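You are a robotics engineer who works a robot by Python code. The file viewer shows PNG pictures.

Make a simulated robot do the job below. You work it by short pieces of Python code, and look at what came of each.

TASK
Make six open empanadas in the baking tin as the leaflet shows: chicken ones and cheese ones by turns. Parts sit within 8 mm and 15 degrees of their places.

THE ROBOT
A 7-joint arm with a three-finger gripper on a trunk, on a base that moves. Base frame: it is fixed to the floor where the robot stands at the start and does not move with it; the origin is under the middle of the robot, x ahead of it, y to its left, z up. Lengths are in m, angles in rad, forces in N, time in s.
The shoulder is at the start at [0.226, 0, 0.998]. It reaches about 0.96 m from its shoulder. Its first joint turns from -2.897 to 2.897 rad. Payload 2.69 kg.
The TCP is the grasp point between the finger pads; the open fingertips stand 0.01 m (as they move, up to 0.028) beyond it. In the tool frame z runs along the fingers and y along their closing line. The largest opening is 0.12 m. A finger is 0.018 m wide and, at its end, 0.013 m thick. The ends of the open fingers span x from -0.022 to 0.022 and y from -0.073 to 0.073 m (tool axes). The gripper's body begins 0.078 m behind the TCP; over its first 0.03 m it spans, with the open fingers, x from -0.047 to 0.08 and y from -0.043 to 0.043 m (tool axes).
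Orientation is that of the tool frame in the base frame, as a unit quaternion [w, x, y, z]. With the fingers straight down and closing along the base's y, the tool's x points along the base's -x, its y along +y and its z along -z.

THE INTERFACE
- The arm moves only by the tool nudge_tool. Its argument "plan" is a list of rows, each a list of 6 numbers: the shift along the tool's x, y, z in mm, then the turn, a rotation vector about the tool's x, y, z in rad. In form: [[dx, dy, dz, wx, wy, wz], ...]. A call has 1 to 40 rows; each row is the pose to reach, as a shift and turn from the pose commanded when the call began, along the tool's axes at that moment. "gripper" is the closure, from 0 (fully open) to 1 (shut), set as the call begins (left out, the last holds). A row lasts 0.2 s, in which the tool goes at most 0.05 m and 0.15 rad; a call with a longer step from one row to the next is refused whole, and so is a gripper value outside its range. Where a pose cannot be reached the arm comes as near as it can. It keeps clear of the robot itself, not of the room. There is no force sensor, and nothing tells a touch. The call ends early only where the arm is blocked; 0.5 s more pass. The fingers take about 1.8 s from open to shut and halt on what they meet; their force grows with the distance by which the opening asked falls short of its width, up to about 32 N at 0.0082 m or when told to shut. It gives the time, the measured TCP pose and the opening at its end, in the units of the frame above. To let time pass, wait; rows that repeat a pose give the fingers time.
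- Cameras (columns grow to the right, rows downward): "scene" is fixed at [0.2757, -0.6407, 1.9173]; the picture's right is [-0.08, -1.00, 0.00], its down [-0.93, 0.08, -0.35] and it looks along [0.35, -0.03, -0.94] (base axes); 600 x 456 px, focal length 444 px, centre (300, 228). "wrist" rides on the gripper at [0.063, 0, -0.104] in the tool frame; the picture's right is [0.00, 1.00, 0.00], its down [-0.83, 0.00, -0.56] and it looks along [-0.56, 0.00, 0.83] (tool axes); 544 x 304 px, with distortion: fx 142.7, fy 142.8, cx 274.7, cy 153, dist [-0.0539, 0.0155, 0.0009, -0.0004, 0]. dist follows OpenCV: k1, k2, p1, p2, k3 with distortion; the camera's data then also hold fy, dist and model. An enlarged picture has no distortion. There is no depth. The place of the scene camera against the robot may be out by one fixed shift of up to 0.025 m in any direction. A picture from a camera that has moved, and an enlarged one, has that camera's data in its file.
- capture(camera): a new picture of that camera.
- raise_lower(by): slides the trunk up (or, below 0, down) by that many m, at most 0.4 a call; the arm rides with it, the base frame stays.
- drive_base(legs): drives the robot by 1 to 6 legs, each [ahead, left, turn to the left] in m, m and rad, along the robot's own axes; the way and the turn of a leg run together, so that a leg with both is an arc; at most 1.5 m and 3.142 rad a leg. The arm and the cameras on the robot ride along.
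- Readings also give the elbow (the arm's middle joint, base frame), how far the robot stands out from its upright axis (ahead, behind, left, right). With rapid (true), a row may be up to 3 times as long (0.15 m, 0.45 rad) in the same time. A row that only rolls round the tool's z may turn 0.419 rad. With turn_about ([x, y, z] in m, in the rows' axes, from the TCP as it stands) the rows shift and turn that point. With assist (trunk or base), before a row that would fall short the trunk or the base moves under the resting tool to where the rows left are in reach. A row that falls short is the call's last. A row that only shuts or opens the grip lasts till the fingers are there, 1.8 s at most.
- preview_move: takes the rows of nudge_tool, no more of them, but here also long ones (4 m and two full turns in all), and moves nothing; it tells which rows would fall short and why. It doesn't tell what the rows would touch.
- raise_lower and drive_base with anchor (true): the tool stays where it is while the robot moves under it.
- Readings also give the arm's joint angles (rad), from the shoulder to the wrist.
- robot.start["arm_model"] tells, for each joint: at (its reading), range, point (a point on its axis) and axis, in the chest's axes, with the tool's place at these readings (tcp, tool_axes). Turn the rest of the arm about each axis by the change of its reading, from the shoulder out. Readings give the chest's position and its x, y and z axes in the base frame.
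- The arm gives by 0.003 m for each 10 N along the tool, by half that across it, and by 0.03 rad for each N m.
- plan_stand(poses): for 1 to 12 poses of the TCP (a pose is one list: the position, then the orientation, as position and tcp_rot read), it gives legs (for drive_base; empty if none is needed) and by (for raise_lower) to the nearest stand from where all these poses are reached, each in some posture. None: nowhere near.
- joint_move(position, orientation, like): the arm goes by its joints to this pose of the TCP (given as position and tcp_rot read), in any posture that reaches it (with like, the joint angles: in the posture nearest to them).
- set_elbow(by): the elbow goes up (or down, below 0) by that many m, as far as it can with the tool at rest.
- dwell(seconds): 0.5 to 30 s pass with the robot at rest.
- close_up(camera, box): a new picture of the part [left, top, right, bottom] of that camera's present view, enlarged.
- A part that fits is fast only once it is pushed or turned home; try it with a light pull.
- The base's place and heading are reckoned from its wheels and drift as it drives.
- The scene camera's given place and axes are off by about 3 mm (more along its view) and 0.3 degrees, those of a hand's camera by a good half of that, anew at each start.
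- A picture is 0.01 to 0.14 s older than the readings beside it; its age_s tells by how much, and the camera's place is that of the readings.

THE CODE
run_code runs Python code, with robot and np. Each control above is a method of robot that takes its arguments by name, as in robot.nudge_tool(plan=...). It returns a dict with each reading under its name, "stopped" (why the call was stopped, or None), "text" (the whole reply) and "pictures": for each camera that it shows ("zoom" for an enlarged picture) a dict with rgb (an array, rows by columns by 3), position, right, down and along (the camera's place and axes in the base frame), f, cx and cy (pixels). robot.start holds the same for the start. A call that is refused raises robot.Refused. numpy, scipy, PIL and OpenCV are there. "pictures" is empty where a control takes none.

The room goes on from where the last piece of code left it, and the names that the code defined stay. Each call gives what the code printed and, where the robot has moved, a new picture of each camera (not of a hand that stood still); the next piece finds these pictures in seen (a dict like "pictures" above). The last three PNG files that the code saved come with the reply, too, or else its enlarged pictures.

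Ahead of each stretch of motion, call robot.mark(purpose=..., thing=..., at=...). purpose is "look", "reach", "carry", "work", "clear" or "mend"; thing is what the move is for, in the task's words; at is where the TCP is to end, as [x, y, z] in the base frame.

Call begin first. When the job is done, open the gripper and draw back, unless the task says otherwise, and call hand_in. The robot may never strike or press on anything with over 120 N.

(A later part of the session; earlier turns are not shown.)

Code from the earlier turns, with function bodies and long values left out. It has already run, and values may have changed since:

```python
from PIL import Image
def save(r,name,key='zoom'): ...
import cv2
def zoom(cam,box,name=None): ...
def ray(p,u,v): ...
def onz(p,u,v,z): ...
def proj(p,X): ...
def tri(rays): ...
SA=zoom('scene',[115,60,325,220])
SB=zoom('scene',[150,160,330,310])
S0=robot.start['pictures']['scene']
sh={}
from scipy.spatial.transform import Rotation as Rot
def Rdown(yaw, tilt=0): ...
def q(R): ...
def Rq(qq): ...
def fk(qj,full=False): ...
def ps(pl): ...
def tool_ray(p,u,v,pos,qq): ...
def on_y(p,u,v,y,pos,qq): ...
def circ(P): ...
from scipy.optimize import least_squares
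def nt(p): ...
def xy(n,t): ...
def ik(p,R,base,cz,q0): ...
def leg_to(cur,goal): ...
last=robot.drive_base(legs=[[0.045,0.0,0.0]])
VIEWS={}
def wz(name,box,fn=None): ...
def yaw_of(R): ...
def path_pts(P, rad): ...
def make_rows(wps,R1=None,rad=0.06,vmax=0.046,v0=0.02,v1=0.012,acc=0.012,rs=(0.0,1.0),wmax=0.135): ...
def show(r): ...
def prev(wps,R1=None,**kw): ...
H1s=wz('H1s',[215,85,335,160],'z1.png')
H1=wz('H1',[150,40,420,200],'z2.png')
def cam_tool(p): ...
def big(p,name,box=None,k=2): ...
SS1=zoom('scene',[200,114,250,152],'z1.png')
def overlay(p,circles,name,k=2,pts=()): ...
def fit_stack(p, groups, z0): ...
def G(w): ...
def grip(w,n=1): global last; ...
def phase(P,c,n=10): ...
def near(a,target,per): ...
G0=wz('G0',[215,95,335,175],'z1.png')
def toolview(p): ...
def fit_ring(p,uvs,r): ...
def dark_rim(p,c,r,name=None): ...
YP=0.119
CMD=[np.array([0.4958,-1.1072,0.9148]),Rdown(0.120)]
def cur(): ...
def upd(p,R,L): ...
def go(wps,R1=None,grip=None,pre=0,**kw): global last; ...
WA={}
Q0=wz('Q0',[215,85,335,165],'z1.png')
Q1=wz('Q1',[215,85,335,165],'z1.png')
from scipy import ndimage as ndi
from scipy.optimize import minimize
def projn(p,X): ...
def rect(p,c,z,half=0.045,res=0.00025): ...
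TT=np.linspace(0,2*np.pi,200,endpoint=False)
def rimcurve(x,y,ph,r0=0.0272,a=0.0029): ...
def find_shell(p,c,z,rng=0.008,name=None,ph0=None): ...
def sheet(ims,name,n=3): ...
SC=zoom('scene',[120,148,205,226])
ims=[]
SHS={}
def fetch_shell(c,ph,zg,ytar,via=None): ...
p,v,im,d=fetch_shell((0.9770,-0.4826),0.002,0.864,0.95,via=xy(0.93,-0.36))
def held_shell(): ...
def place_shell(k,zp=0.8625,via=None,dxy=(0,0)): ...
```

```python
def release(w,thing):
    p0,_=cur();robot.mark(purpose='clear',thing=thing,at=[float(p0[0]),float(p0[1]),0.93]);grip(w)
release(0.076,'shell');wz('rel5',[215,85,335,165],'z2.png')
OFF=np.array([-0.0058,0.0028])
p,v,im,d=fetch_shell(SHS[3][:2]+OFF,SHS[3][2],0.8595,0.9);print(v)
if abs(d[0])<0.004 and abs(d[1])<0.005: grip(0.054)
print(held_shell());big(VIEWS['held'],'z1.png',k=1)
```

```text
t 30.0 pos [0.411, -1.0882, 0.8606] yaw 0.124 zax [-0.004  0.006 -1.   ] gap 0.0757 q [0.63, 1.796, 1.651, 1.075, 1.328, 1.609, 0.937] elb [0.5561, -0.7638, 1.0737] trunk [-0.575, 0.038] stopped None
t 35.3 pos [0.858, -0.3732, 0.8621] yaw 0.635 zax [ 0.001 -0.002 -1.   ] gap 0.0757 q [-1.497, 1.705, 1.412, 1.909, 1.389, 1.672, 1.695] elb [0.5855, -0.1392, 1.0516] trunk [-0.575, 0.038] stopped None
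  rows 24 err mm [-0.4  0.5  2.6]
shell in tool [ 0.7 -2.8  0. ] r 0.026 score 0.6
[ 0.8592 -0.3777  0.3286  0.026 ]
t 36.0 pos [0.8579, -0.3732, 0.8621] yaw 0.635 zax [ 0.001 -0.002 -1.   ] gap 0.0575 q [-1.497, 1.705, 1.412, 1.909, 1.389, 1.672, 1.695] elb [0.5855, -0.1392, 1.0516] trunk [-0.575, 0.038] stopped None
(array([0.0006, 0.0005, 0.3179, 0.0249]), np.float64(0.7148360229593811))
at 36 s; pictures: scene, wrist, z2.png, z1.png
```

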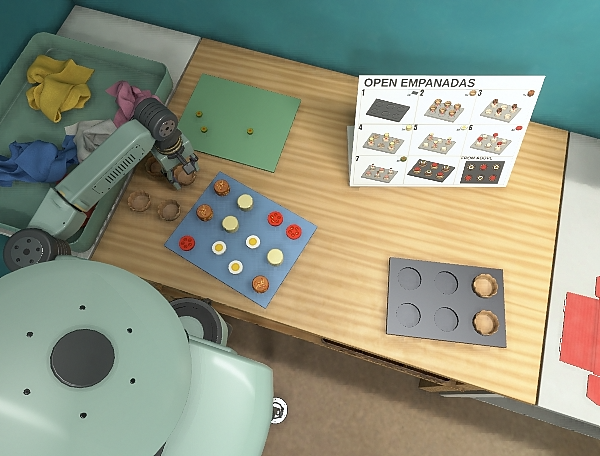

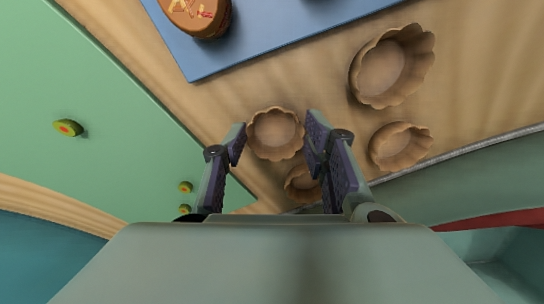

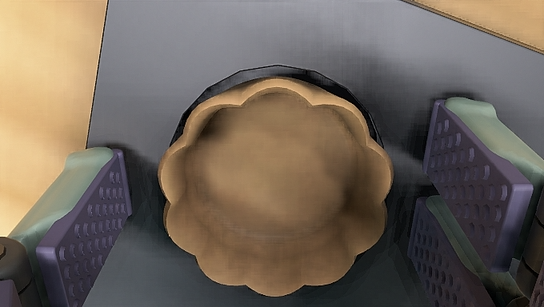

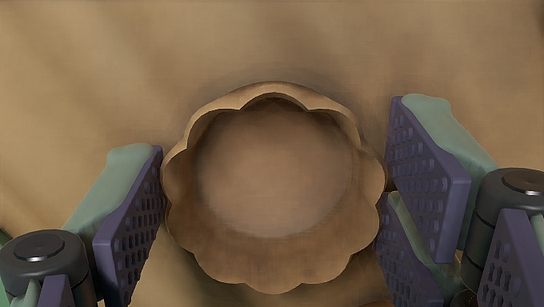

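```python
def upd(p,R,L,D=None):
    pm=np.array(last['position']);Rm=Rq(last['tcp_rot']);K=0.45 if L<0.15 else 0.75
    far=last['stopped'] or np.linalg.norm(pm-p)>0.007
    if far: K=1;print('!! far from the aim')
    CMD[0]=p+K*(pm-p);Rn=R@Rot.from_rotvec(0.1*Rot.from_matrix(R.T@Rm).as_rotvec()).as_matrix()
    if D is not None and L>0.4 and not far: Rn=Rot.from_rotvec(0.4*np.cross(D,pm-p)/(D@D)).as_matrix()@Rn
    CMD[1]=Rn
def go(wps,R1=None,grip=None,pre=0,**kw):
    global last
    rows,pts=make_rows(wps,R1,**kw);p0,R0=cur()
    a=dict(plan=[[0.0]*6]*pre+rows)
    if grip is not None: a['gripper']=float(grip)
    last=robot.nudge_tool(**a);show(last);print('  rows',len(rows),'err mm',((np.array(last['position'])-wps[-1])*1000).round(1))
    if last['stopped']: print(last['text'])
    upd(np.array(wps[-1],float),R0 if R1 is None else R1,np.linalg.norm(wps[-1]-p0),wps[-1]-p0)
    return last
D=np.array([0.447,0.715,0]);CMD[1]=Rot.from_rotvec(0.5*np.cross(D,[0,0,0.0026])/(D@D)).as_matrix()@CMD[1]
def shell_in_hand(p):
    # silhouette-based: same fit as the reference hold, scanning the depth
    t=toolview(p);best=[]
    for z in (0.015,0.0175,0.02):
        v,s,im=find_shell(t,(0,0.001),z,rng=0.005);best.append((z,v,s));print(z,v,round(s,2))
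shell_in_hand(VIEWS['held'])
vq=[(241,110),(311,110),(360,143),(379,208),(301,284),(247,284),(197,252),(166,202),(190,148)]
print(fit_ring(toolview(VIEWS['held']),vq,0.0266))
```

```text
0.015 [0.0006 0.0005 0.3179 0.0249] 0.71
0.0175 [-0.0007  0.0005  0.3156  0.0255] 0.72
0.02 [-0.0013  0.0003  0.3208  0.0268] 0.58
(array([-0.0025,  0.0012,  0.02  ]), np.float64(1.6179246723799086))
at 36 s; pictures: none, as the robot has not moved
```

```python
place_shell(1,zp=0.8668,dxy=(-0.0025,0.0))
```

```text
t 41.0 pos [0.5117, -1.0188, 0.866] yaw 0.118 zax [-0.004  0.004 -1.   ] gap 0.0575 q [0.284, 1.834, 1.613, 1.395, 1.3, 1.576, 0.969] elb [0.6509, -0.6858, 1.0902] trunk [-0.575, 0.038] stopped None
  rows 23 err mm [-0.6 -1.5 -0.8]
(array([0.0017, 0.0025, 0.3195, 0.027 ]), np.float64(0.32921419353060544))
at 41 s; pictures: scene, wrist, z1.png
```

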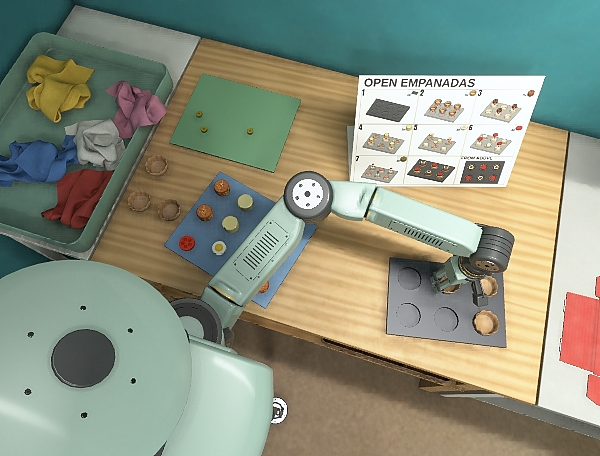

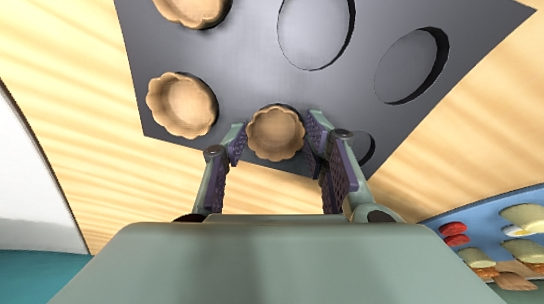

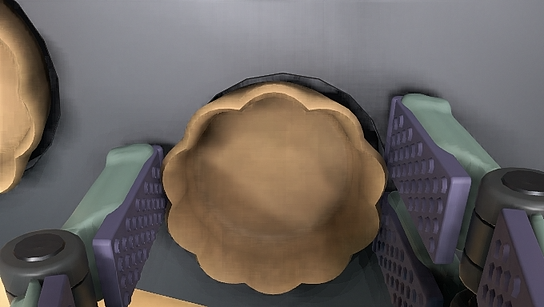

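```python
release(0.076,'shell')
SK=zoom('scene',[30,40,230,270],'z1.png')
for nm in ('H0','H1'):
    big(VIEWS[nm],nm+'.png',k=1)
print([nt(onz(S0,u,v,0.82)) for u,v in [(172,78),(130,165),(90,245)]])
print([nt(onz(S0,u,v,0.92)) for u,v in [(172,78),(130,165),(90,245)]])
print(nt(SHS[2]),nt(SHS[4]))
```

```text
t 41.7 pos [0.5117, -1.0188, 0.8659] yaw 0.120 zax [-0.004  0.004 -1.   ] gap 0.0755 q [0.284, 1.834, 1.613, 1.396, 1.3, 1.576, 0.969] elb [0.6509, -0.6858, 1.0902] trunk [-0.575, 0.038] stopped None
[array([1.2382, 0.1482]), array([0.9287, 0.1422]), array([0.6828, 0.1408])]
[array([1.1706, 0.09  ]), array([0.8893, 0.0845]), array([0.6658, 0.0833])]
[0.9427 0.0619] [0.8304 0.0615]
at 42 s; pictures: scene, wrist, z1.png, H0.png, H1.png
```

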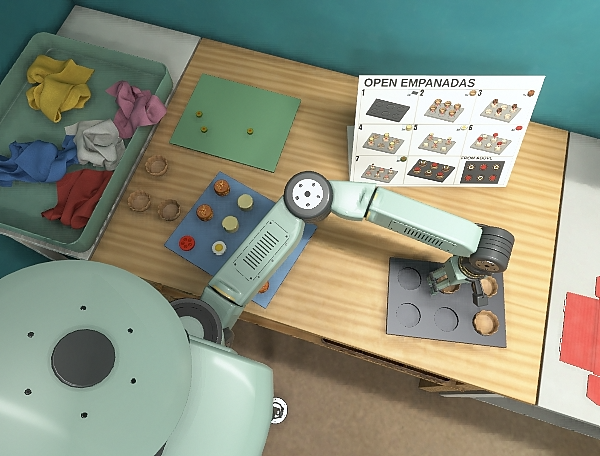

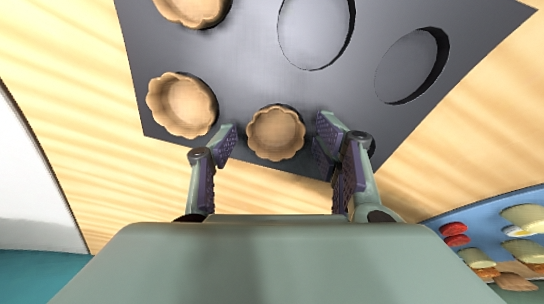

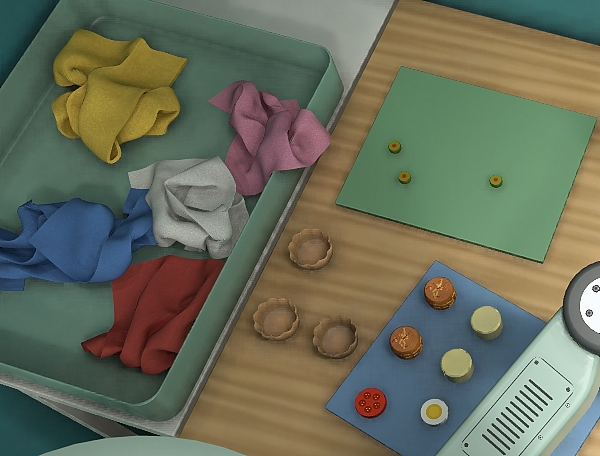

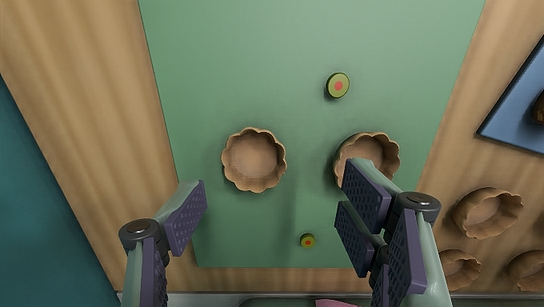

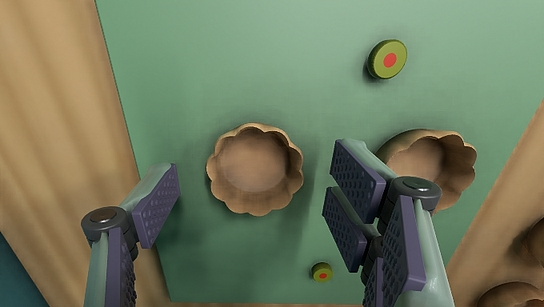

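```python
OFF=np.array([-0.0045,0.001])
p,v,im,d=fetch_shell(SHS[2][:2]+OFF,SHS[2][2],0.857,0.95);print(v)
if abs(d[0])<0.004 and abs(d[1])<0.005: grip(0.054)
p=wz('held',[215,85,335,165],'z1.png');shell_in_hand(p)
```

```text
t 46.7 pos [0.8923, -0.2942, 0.8564] yaw 0.866 zax [ 0.001 -0.002 -1.   ] gap 0.0755 q [-1.543, 1.707, 1.445, 1.721, 1.417, 1.672, 1.702] elb [0.5724, -0.1286, 1.0501] trunk [-0.575, 0.038] stopped None
  rows 23 err mm [-0.2  1.3 -0.6]
shell in tool [ 2.6 -1.   0. ] r 0.0266 score 0.56
[ 0.8911 -0.2983  0.5602  0.0266]
t 47.5 pos [0.8921, -0.2941, 0.8563] yaw 0.866 zax [ 0.001 -0.002 -1.   ] gap 0.0564 q [-1.543, 1.707, 1.445, 1.721, 1.417, 1.672, 1.702] elb [0.5724, -0.1286, 1.0501] trunk [-0.575, 0.038] stopped None
0.015 [0.0017 0.0004 0.326  0.0268] 0.6
0.0175 [0.0004 0.0005 0.3282 0.0274] 0.6
0.02 [-0.0017  0.0006  0.3262  0.0271] 0.74
at 48 s; pictures: scene, wrist, z1.png
```

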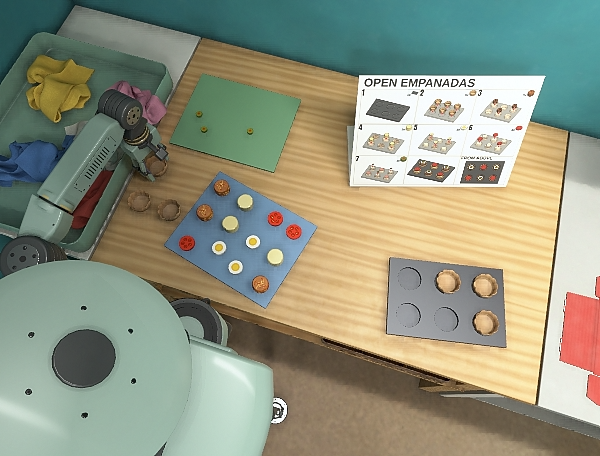

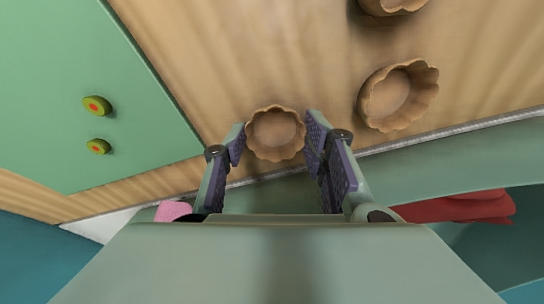

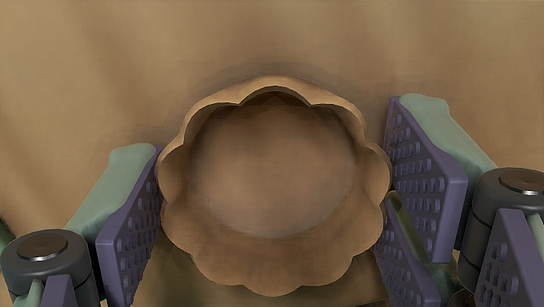

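```python
place_shell(4,zp=0.862,dxy=(0.0,0.0018))
```

```text
t 53.0 pos [0.4271, -0.9972, 0.8629] yaw 0.120 zax [ 0.  0. -1.] gap 0.0564 q [0.353, 1.834, 1.587, 1.545, 1.306, 1.562, 0.747] elb [0.6367, -0.6997, 1.0945] trunk [-0.575, 0.038] stopped None
  rows 25 err mm [0.6 0.8 0.9]
(array([0.0016, 0.0007, 0.3254, 0.0264]), np.float64(0.6141494534755189))
at 53 s; pictures: scene, wrist, z1.png
```

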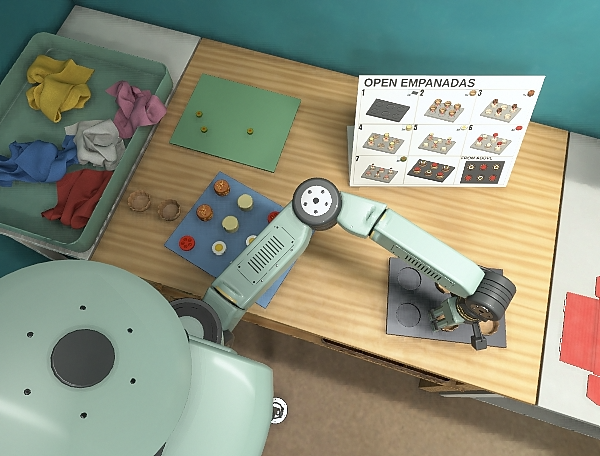

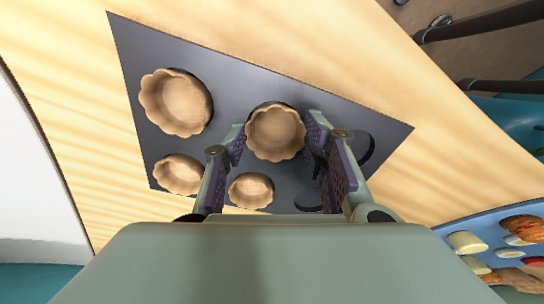

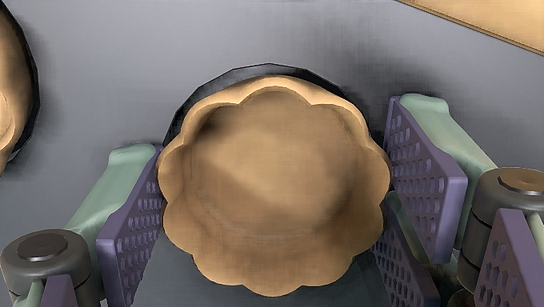

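```python
release(0.076,'shell')
c=SHS[5][:2]+OFF;yg=near(SHS[5][2]-np.pi/2,0.95,np.pi/5);p0,_=cur();via=xy(0.93,-0.32)
r=prev([np.r_[p0[:2],0.935],np.r_[via,0.945],np.r_[c,0.93],np.r_[c,0.857]],Rdown(yg),rad=[0.045,0.2,0.04],rs=(0.07,0.9))
if 'every row' in r['text']:
    p,v,im,d=fetch_shell(c,SHS[5][2],0.857,0.95,via=via);print(v)
    if abs(d[0])<0.004 and abs(d[1])<0.005: grip(0.054)
    p=wz('held',[215,85,335,165],'z1.png');shell_in_hand(p)
```

```text
t 53.7 pos [0.427, -0.9973, 0.8629] yaw 0.120 zax [ 0.  0. -1.] gap 0.0754 q [0.353, 1.834, 1.587, 1.545, 1.306, 1.562, 0.747] elb [0.6367, -0.6997, 1.0945] trunk [-0.575, 0.038] stopped None
22 every row is in reach
t 58.5 pos [0.7558, -0.3346, 0.8562] yaw 1.218 zax [ 0.     0.003 -1.   ] gap 0.0754 q [-1.805, 1.716, 1.367, 2.218, 1.333, 1.646, 1.105] elb [0.4842, -0.0985, 1.0562] trunk [-0.575, 0.038] stopped None
  rows 22 err mm [ 0.  -0.9 -0.8]
shell in tool [ 1.1 -3.  -0. ] r 0.0264 score 0.49
[ 0.758  -0.3373  0.2804  0.0264]
t 59.3 pos [0.7556, -0.3348, 0.8566] yaw 1.218 zax [ 0.     0.003 -1.   ] gap 0.0571 q [-1.805, 1.716, 1.367, 2.218, 1.333, 1.646, 1.105] elb [0.4846, -0.0955, 1.0584] trunk [-0.575, 0.038] stopped None
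0.015 [0.0002 0.0011 0.3226 0.0267] 0.52
0.0175 [-0.0011  0.0012  0.321   0.0273] 0.52
0.02 [-0.0033  0.001   0.3183  0.0271] 0.7
at 59 s; pictures: scene, wrist, z1.png
```

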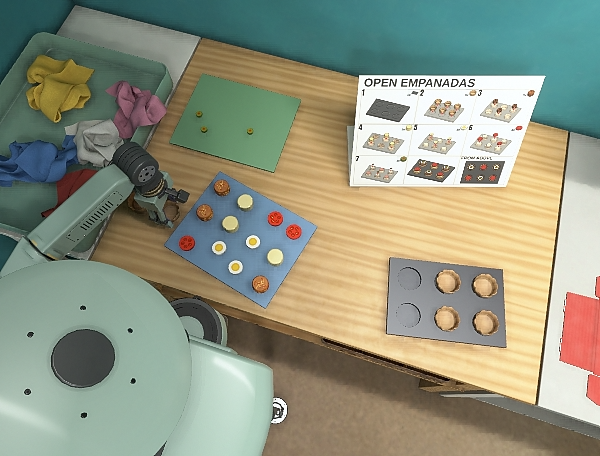

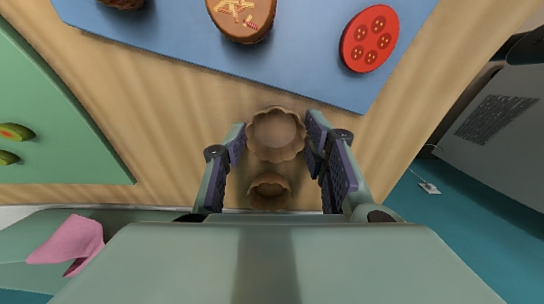

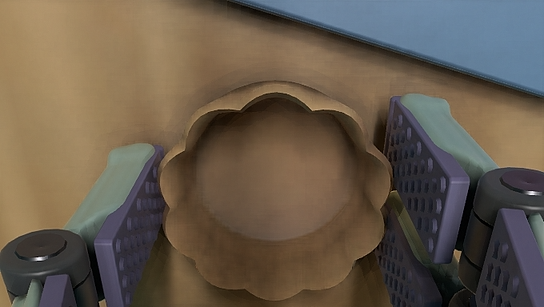

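```python
X1=wz('X1',[325,0,415,85],'z2.png');X2=wz('X2',[190,0,295,60],'z3.png')
place_shell(0,zp=0.862,dxy=(-0.001,0.0005),via=xy(0.93,-0.32))
```

```text
t 63.9 pos [0.5302, -0.9297, 0.8605] yaw 0.120 zax [-0.002  0.002 -1.   ] gap 0.0571 q [0.026, 1.866, 1.559, 1.754, 1.276, 1.529, 0.867] elb [0.7022, -0.6109, 1.1009] trunk [-0.575, 0.038] stopped None
  rows 21 err mm [-1.1 -1.2 -1.5]
(array([0.0001, 0.0009, 0.3202, 0.0264]), np.float64(0.6250971916114741))
at 64 s; pictures: scene, wrist, z2.png, z3.png, z1.png
```

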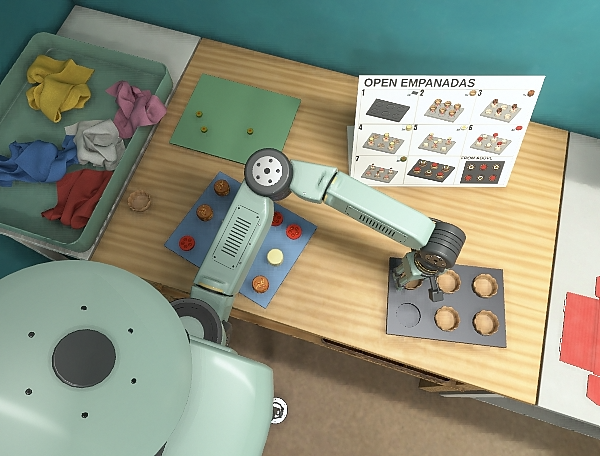

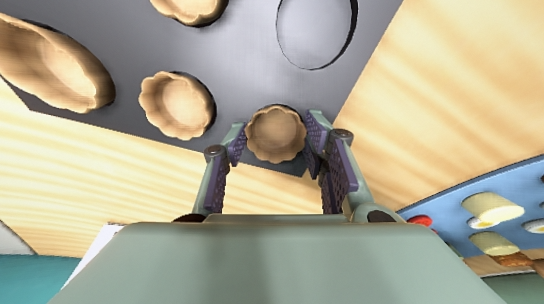

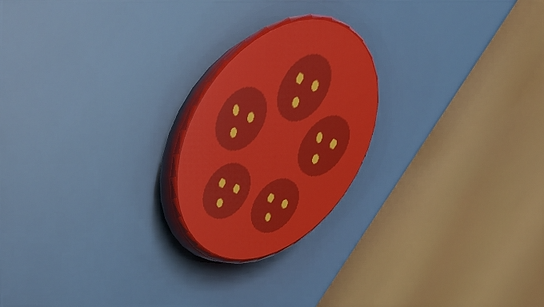

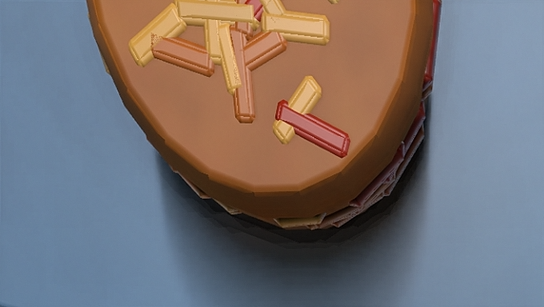

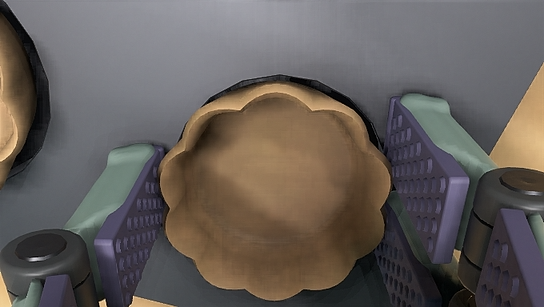

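```python
release(0.076,'shell')
OFF=np.array([-0.0038,-0.0005])
p,v,im,d=fetch_shell(SHS[4][:2]+OFF,SHS[4][2],0.857,1.0,via=xy(0.92,-0.32));print(v)
if abs(d[0])<0.004 and abs(d[1])<0.005: grip(0.054)
p=wz('held',[215,85,335,165],'z1.png');shell_in_hand(p)
```

```text
t 64.6 pos [0.531, -0.9282, 0.8623] yaw 0.120 zax [-0.002  0.002 -1.   ] gap 0.0759 q [0.024, 1.866, 1.559, 1.756, 1.276, 1.529, 0.867] elb [0.6998, -0.6085, 1.1012] trunk [-0.575, 0.038] stopped None
t 69.4 pos [0.7886, -0.2536, 0.8583] yaw 0.815 zax [-0.002  0.004 -1.   ] gap 0.0759 q [-1.855, 1.735, 1.417, 2.018, 1.356, 1.641, 1.765] elb [0.4654, -0.0936, 1.0624] trunk [-0.575, 0.038] stopped None
  rows 22 err mm [-0.4  1.6  1.3]
shell in tool [ 1.1 -1.9 -0. ] r 0.0266 score 0.62
[ 0.789  -0.2577  0.5061  0.0266]
t 70.6 pos [0.7886, -0.2541, 0.8585] yaw 0.815 zax [-0.002  0.004 -1.   ] gap 0.0572 q [-1.855, 1.735, 1.417, 2.018, 1.356, 1.641, 1.765] elb [0.4675, -0.0908, 1.0619] trunk [-0.575, 0.038] stopped None
0.015 [0.0004 0.0007 0.3043 0.0265] 0.59
0.0175 [-0.001   0.0006  0.3045  0.0271] 0.6
0.02 [-0.0031  0.001   0.3097  0.0269] 0.72
at 71 s; pictures: scene, wrist, z1.png
```

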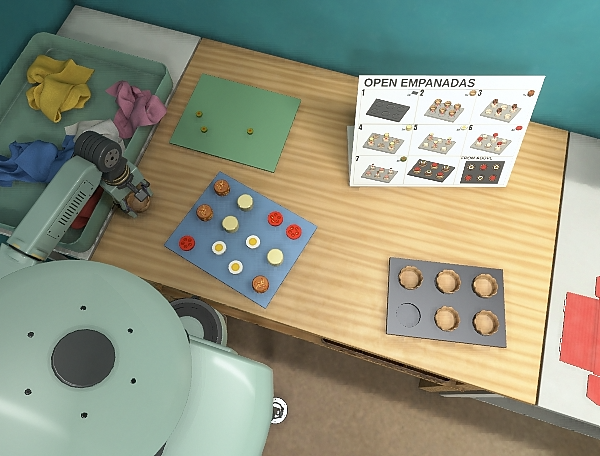

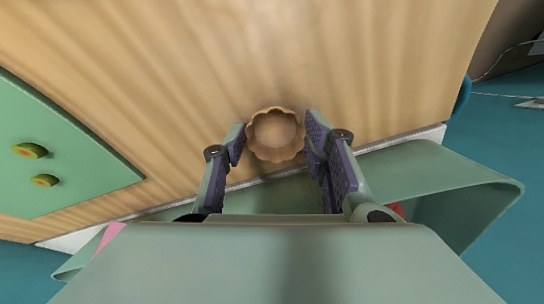

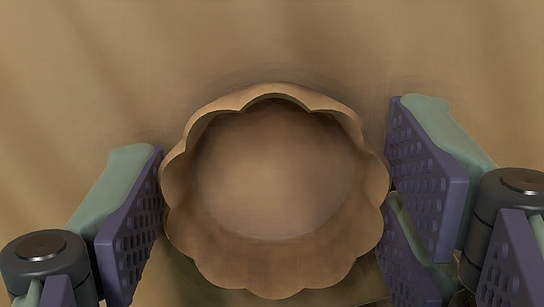

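```python
place_shell(3,zp=0.8635,dxy=(-0.0005,0.0012),via=xy(0.92,-0.32))
```

```text
t 75.8 pos [0.4418, -0.9115, 0.8653] yaw 0.120 zax [-0.     0.004 -1.   ] gap 0.0572 q [0.129, 1.833, 1.496, 1.876, 1.297, 1.562, 0.625] elb [0.6841, -0.6412, 1.0967] trunk [-0.575, 0.038] stopped None
  rows 24 err mm [-1.7 -1.2  1.8]
(array([0.0003, 0.001 , 0.3059, 0.0262]), np.float64(0.5893834622714167))
at 76 s; pictures: scene, wrist, z1.png
```

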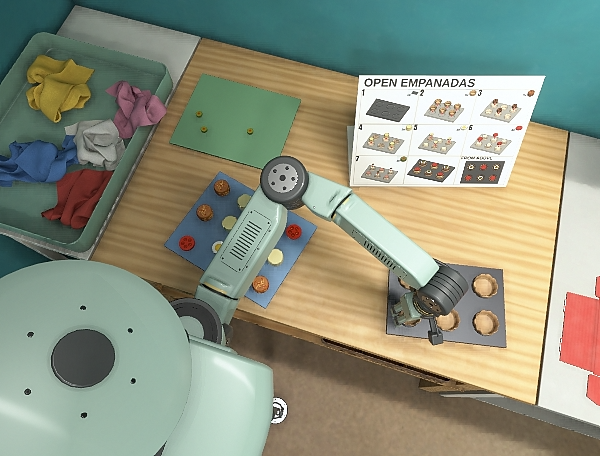

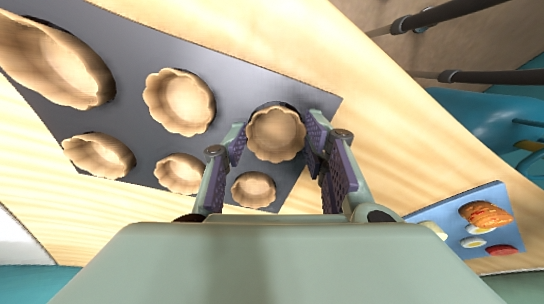

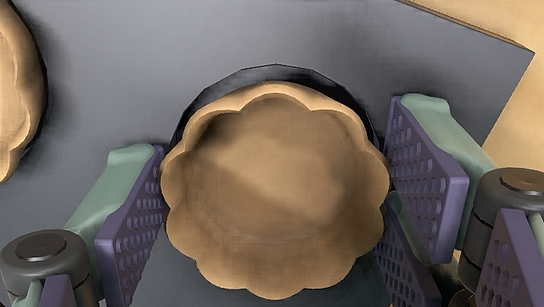

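```python
release(0.076,'shell')
p0,_=cur();go([np.r_[p0[:2],0.96]],Rdown(YP))
U0=wz('U0',[120,30,340,200],'z1.png')
ST2=zoom('scene',[380,250,515,352],'z2.png')
```

```text
t 76.5 pos [0.4418, -0.9115, 0.8653] yaw 0.120 zax [-0.     0.004 -1.   ] gap 0.076 q [0.129, 1.833, 1.497, 1.876, 1.297, 1.562, 0.625] elb [0.6842, -0.643, 1.0962] trunk [-0.575, 0.038] stopped None
t 78.0 pos [0.4442, -0.9119, 0.9603] yaw 0.120 zax [-0.     0.004 -1.   ] gap 0.0766 q [0.136, 1.946, 1.356, 1.77, 1.155, 1.695, 0.668] elb [0.6726, -0.6354, 1.1391] trunk [-0.575, 0.038] stopped None
  rows 5 err mm [ 2.  -0.7  0.3]
at 78 s; pictures: scene, wrist, z1.png, z2.png
```

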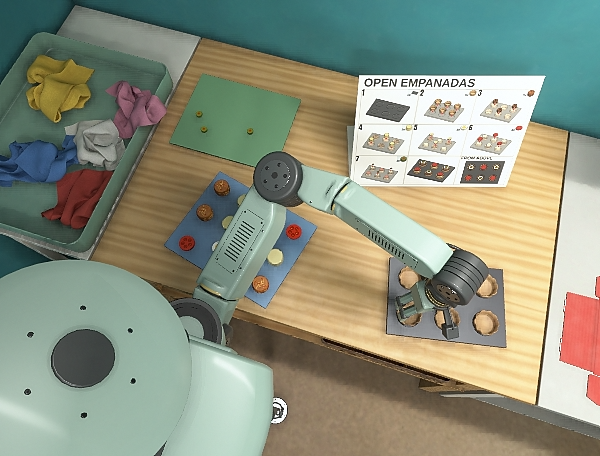

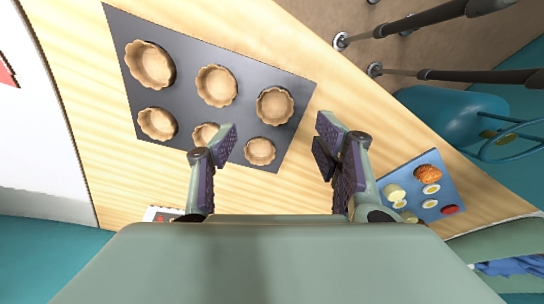

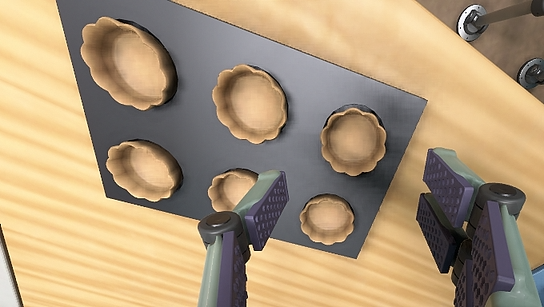

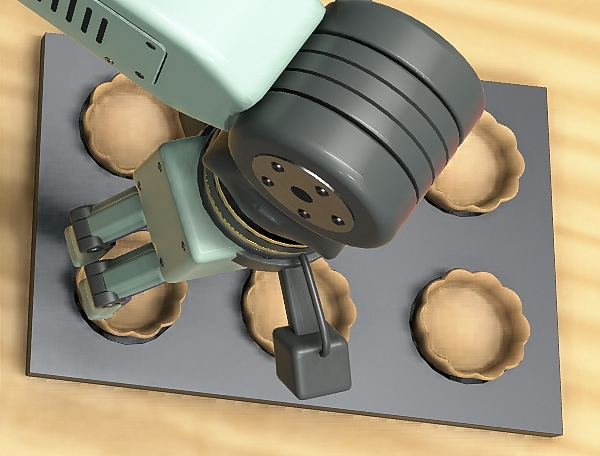

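```python
pl=[([0.543,-0.564],.87,0.3,0),([0.543,-0.564],.94,0.3,0),([0.81,-0.473],.87,0.6,0),(WA[2],.88,0.1,0),(WA[5],.88,0.1,0),([0.665,-0.38],.86,0.8,0),([0.59,-0.5],.86,0.5,0)]
print(ps(pl))
print(ps([([0.45,-0.56],.87,0.3,0),([0.45,-0.56],.94,0.3,0),(WA[2],.88,0.1,0),([0.6,-0.5],.87,0.3,0)]))
B=np.r_[xy(0.18,-0.39),-0.378]
for nm,p,yaw in [('c1',(0.81,-0.473),.6),('c3',(0.543,-0.564),.4),('w2',WA[2],0.1),('w3',WA[3],0.1),('t1',(0.665,-0.38),0.8)]:
    for z in (0.86,0.94):
        x,e,er=ik([p[0],p[1],z],Rdown(yaw),B,0.997,np.array(last['joint angles']));print(nm,z,x.round(2),round(e,1),round(er,3))
def fit_cyl(views,x0,fix=None):
    # views: (picture, top-edge points, bottom-edge points)
    def f(x):
        o=[]
        for p,top,bot in views:
            o+=[np.linalg.norm(onz(p,*uv,x[2])[:2]-x[:2])-x[3] for uv in top]+[np.linalg.norm(onz(p,*uv,x[4])[:2]-x[:2])-x[3] for uv in bot]
        o=np.array(o)*1000
        return np.r_[o,(x[4]-fix)*1e4] if fix else o
    s=least_squares(f,x0);return s.x,np.abs(s.fun).max()
big(SB,'z1.png',box=[140,40,380,240],k=4);big(SB,'z2.png',box=[200,140,500,420],k=3);big(VIEWS['H0b'],'z3.png',box=[180,0,544,240],k=3)
```

```text
legs: [[0.0, -0.15, 0.0]] by: -0.1
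legs: [[-0.075, -0.225, 0.0]] by: -0.1
c1 0.86 [-1.17  1.74  1.51  1.43  1.41  1.65  1.88] 0.0 0.0
c1 0.94 [-1.13  1.8   1.38  1.34  1.38  1.8   1.91] 0.0 0.0
c3 0.86 [-1.36  1.53  1.23  2.38  1.35  1.84  1.32] 0.0 0.0
c3 0.94 [-1.27  1.57  1.    2.28  1.18  2.    1.27] 0.0 0.0
w2 0.86 [0.25 1.76 1.6  1.04 1.39 1.64 1.37] 0.0 0.0
w2 0.94 [0.29 1.86 1.55 0.92 1.35 1.76 1.42] 0.0 0.0
w3 0.86 [-0.29  1.78  1.45  1.94  1.33  1.6   1.  ] 0.0 0.0
w3 0.94 [-0.27  1.84  1.3   1.86  1.23  1.74  1.01] 0.0 0.0
t1 0.86 [-1.64  1.64  1.36  1.94  1.42  1.74  1.64] 0.0 0.0
t1 0.94 [-1.56  1.61  1.13  1.86  1.39  1.98  1.62] 0.0 0.0
at 78 s; pictures: scene, wrist, z1.png, z2.png, z3.png
```

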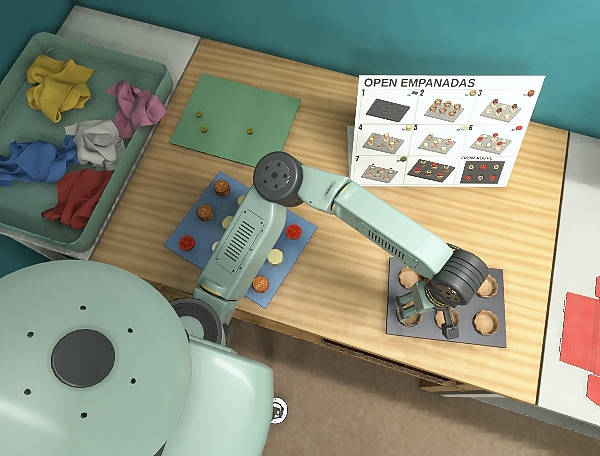

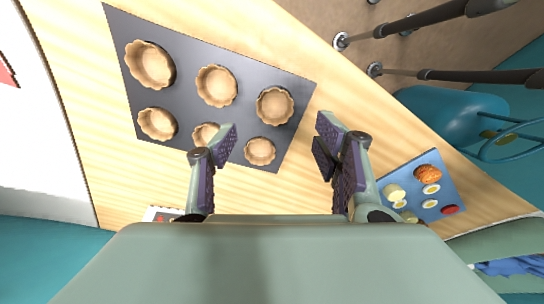

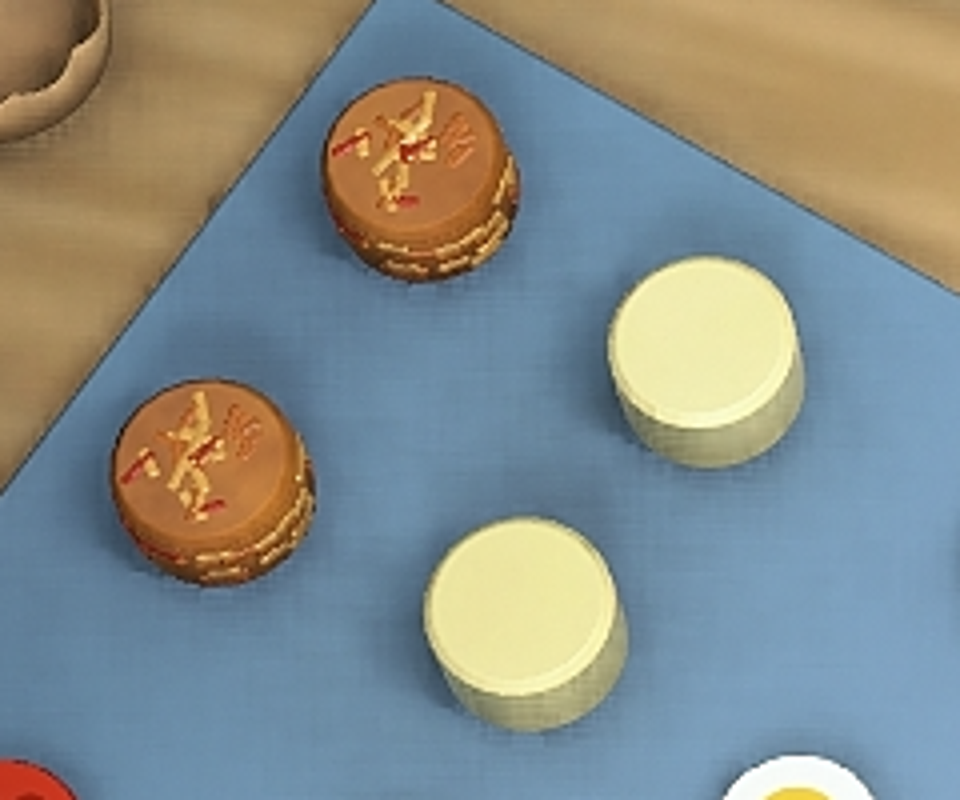

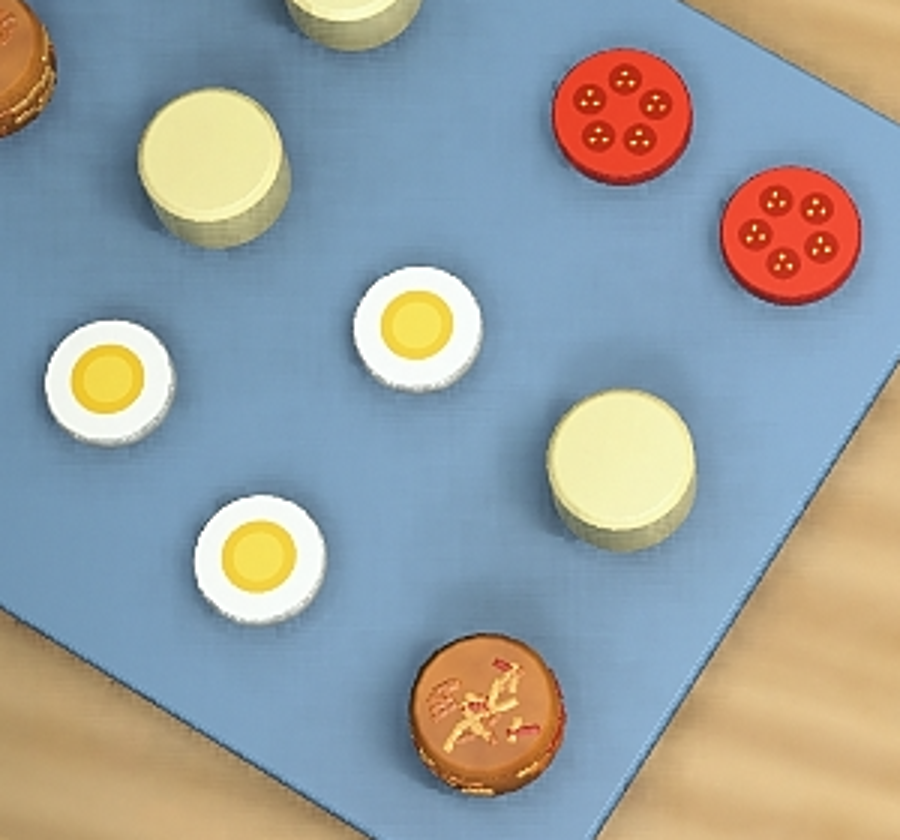

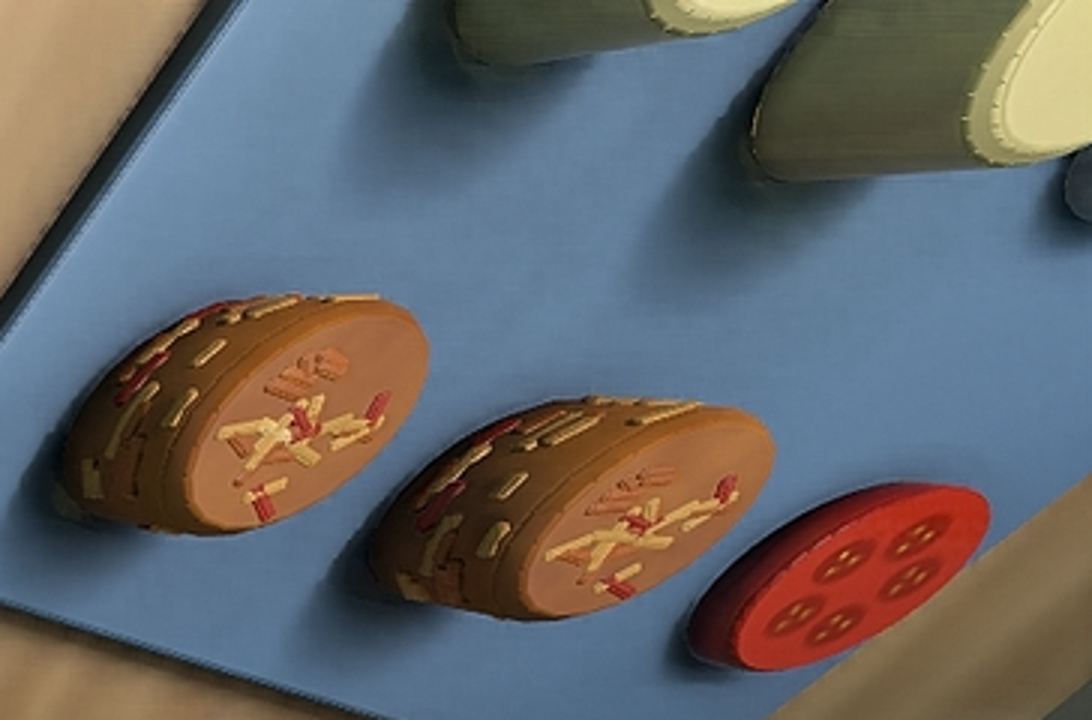

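```python
H0b=VIEWS['H0b'];ZB=0.8265
c3=lambda L:[((u+.5)/3-.5+180,(v+.5)/3-.5) for u,v in L]
print('chicken2',fit_cyl([(H0b,c3([(508,590),(520,545),(560,490),(620,440),(700,408),(765,415),(776,445),(750,505),(690,560),(610,605),(550,621)]),c3([(370,555),(380,515),(420,468),(385,588)]))],[0.74,-0.43,0.855,0.021,ZB],ZB))
print('tomato',fit_cyl([(H0b,c3([(733,645),(755,595),(810,540),(880,500),(945,484),(985,500),(980,535),(920,595),(840,645),(770,670)]),c3([(687,635),(705,592),(745,552),(700,660)]))],[0.665,-0.38,0.835,0.02,ZB],ZB))
print('cheese',fit_cyl([(H0b,c3([(968,130),(975,85),(1000,40),(1028,3),(985,160),(1030,165),(1085,150)]),c3([(752,140),(765,90),(795,40),(760,172)]))],[0.71,-0.49,0.855,0.021,ZB],ZB))
c4=lambda L:[((u+.5)/4-.5+140,(v+.5)/4-.5+40) for u,v in L]
print('cheese scene',fit_cyl([(SB,c4([(608,342),(640,277),(705,256),(770,278),(799,340),(768,405),(703,428),(636,405)]),c4([(640,438),(710,467),(775,445),(803,395)]))],[0.76,-0.53,0.855,0.021,ZB],ZB))
print('chicken scene',fit_cyl([(SB,c4([(322,165),(350,100),(415,77),(480,98),(508,160),(415,247)]),c4([(355,258),(420,282),(485,258),(515,212)]))],[0.81,-0.47,0.855,0.021,ZB],ZB))
c5=lambda L:[((u+.5)/3-.5+200,(v+.5)/3-.5+140) for u,v in L]
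print('tomato scene',fit_cyl([(SB,c5([(553,113),(622,48),(692,112),(622,175)]),c5([(622,185),(575,167),(672,167)]))],[0.72,-0.61,0.835,0.02,ZB],ZB))
print('egg scene',fit_cyl([(SB,c5([(45,380),(110,320),(174,380),(110,438)]),c5([(112,447),(155,430)]))],[0.65,-0.46,0.835,0.018,ZB],ZB))
```

```text
chicken2 (array([ 0.7397, -0.4276,  0.8498,  0.02  ,  0.8265]), np.float64(1.1614704699355014))
tomato (array([ 0.6638, -0.3805,  0.8329,  0.0197,  0.8265]), np.float64(0.8135876578183043))
cheese (array([ 0.7008, -0.4934,  0.8495,  0.0211,  0.8265]), np.float64(0.31893069994380285))
cheese scene (array([ 0.7654, -0.5352,  0.8476,  0.0206,  0.8265]), np.float64(0.5512414162221688))
chicken scene (array([ 0.8154, -0.4729,  0.8443,  0.0207,  0.8265]), np.float64(0.7912346914744004))
tomato scene (array([ 0.7161, -0.6112,  0.8344,  0.0199,  0.8265]), np.float64(0.19329509405468376))
egg scene (array([ 0.6471, -0.4625,  0.8338,  0.0178,  0.8265]), np.float64(0.3350111417645164))
at 78 s; pictures: none, as the robot has not moved
```

```python
robot.mark(purpose='reach',thing='chicken',at=[0.81,-0.473,0.87])
pre=dict(last)
last=robot.drive_base(legs=[[-0.12,-0.14,0.0]],anchor=True);print(last['text'])
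U1=wz('U1',[120,30,340,200],'z1.png')
```

```text
clock: 82.1
position: [0.4422, -0.9128, 0.9595]
tcp_rot: [0.0, -0.061, 0.998, 0.002]
finger_gap: 0.0766
joint angles: [-0.311, 1.859, 1.25, 1.89, 1.189, 1.773, 0.974]
elbow: [0.5731, -0.5862, 1.1091]
trunk travel left (down, up): [-0.576, 0.038]
robot x, y, heading: [0.0237, -0.4461, -0.383]
stands out: [0.641, 0.306, 0.306, 0.333]
chest position: [0.1408, -0.4911, 0.999]
chest axes: [[0.9292, -0.3696, 0.0004], [0.3696, 0.9292, 0.0001], [-0.0004, 0.0, 1.0]]
at 82 s; pictures: scene, wrist, z1.png
```

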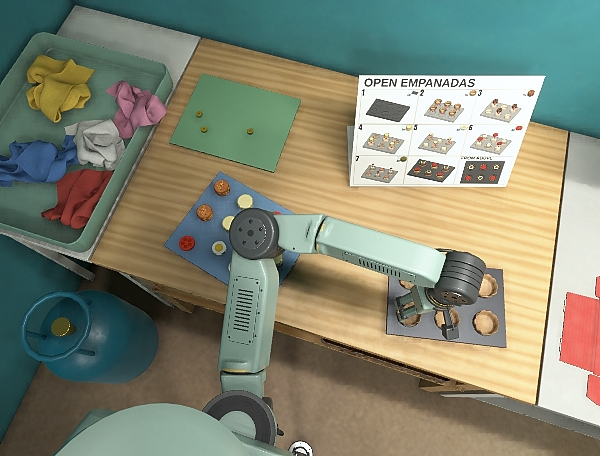

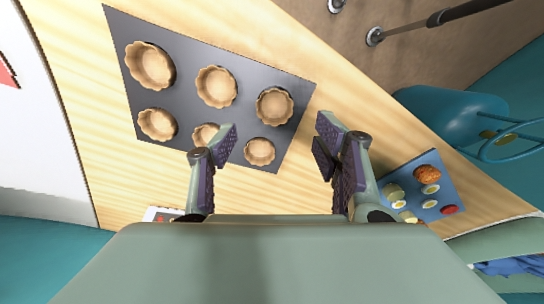

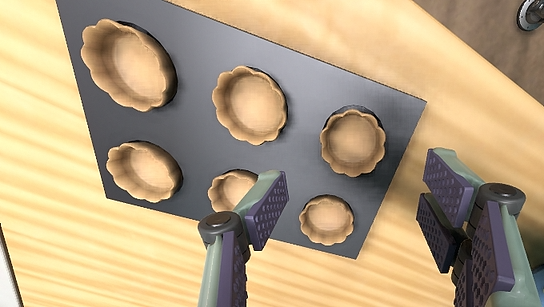

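```python
ims=[]
for k in range(6):
    a,s,_=find_shell(U0,WA[k],0.8475,rng=0.005);b,s2,im=find_shell(U1,WA[k],0.8475,rng=0.006);ims.append(im)
    print(k,WA[k],a,round(s,2),b,round(s2,2),((b-a)[:2]*1000).round(1))
sheet(ims,'z1.png')
for uv0,uv1 in [((428,100),(427,101)),((357,258),(356,259)),((107,197),(106.5,198))]: print(onz(U0,*uv0,0.833),onz(U1,*uv1,0.833))
print(cam_tool(U0),cam_tool(U1))
```

```text
0 [ 0.5311 -0.9272] [ 0.5278 -0.9279  0.4314  0.0264] 0.63 [ 0.5281 -0.929   0.4332  0.0267] 0.61 [ 0.3 -1.2]
1 [ 0.5136 -1.0155] [ 0.512  -1.0162  0.4195  0.0269] 0.3 [ 0.512  -1.0178  0.4478  0.0269] 0.28 [ 0.  -1.6]
2 [ 0.4961 -1.1038] [ 0.4945 -1.103   0.4497  0.0262] 0.54 [ 0.4945 -1.1052  0.4825  0.0272] 0.5 [-0.  -2.3]
3 [ 0.4428 -0.9097] [ 0.4441 -0.91    0.4794  0.0267] 0.52 [ 0.443  -0.9118  0.4538  0.0257] 0.64 [-1.1 -1.8]
4 [ 0.4253 -0.998 ] [ 0.4235 -0.9972  0.4188  0.0261] 0.68 [ 0.4233 -0.9988  0.4163  0.0262] 0.66 [-0.2 -1.7]
5 [ 0.4078 -1.0863] [ 0.4078 -1.0854  0.4324  0.0261] 0.66 [ 0.4077 -1.0876  0.444   0.0263] 0.64 [-0.1 -2.3]
[ 0.4023 -0.8514  0.833 ] [ 0.4015 -0.8526  0.833 ]
[ 0.5864 -0.8872  0.833 ] [ 0.5878 -0.8887  0.833 ]
[ 0.5339 -1.1599  0.833 ] [ 0.5348 -1.1629  0.833 ]
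(array([ 0.4435, -0.9109,  0.9604]), array([[-0.9921, -0.1251, -0.0023],
       [-0.1251,  0.9921,  0.0029],
       [ 0.002 ,  0.0032, -1.    ]])) (array([ 0.4417, -0.912 ,  0.9617]), array([[-0.9919, -0.1268, -0.0017],
       [-0.1268,  0.9919,  0.0039],
       [ 0.0012,  0.0041, -1.    ]]))
at 82 s; pictures: z1.png
```

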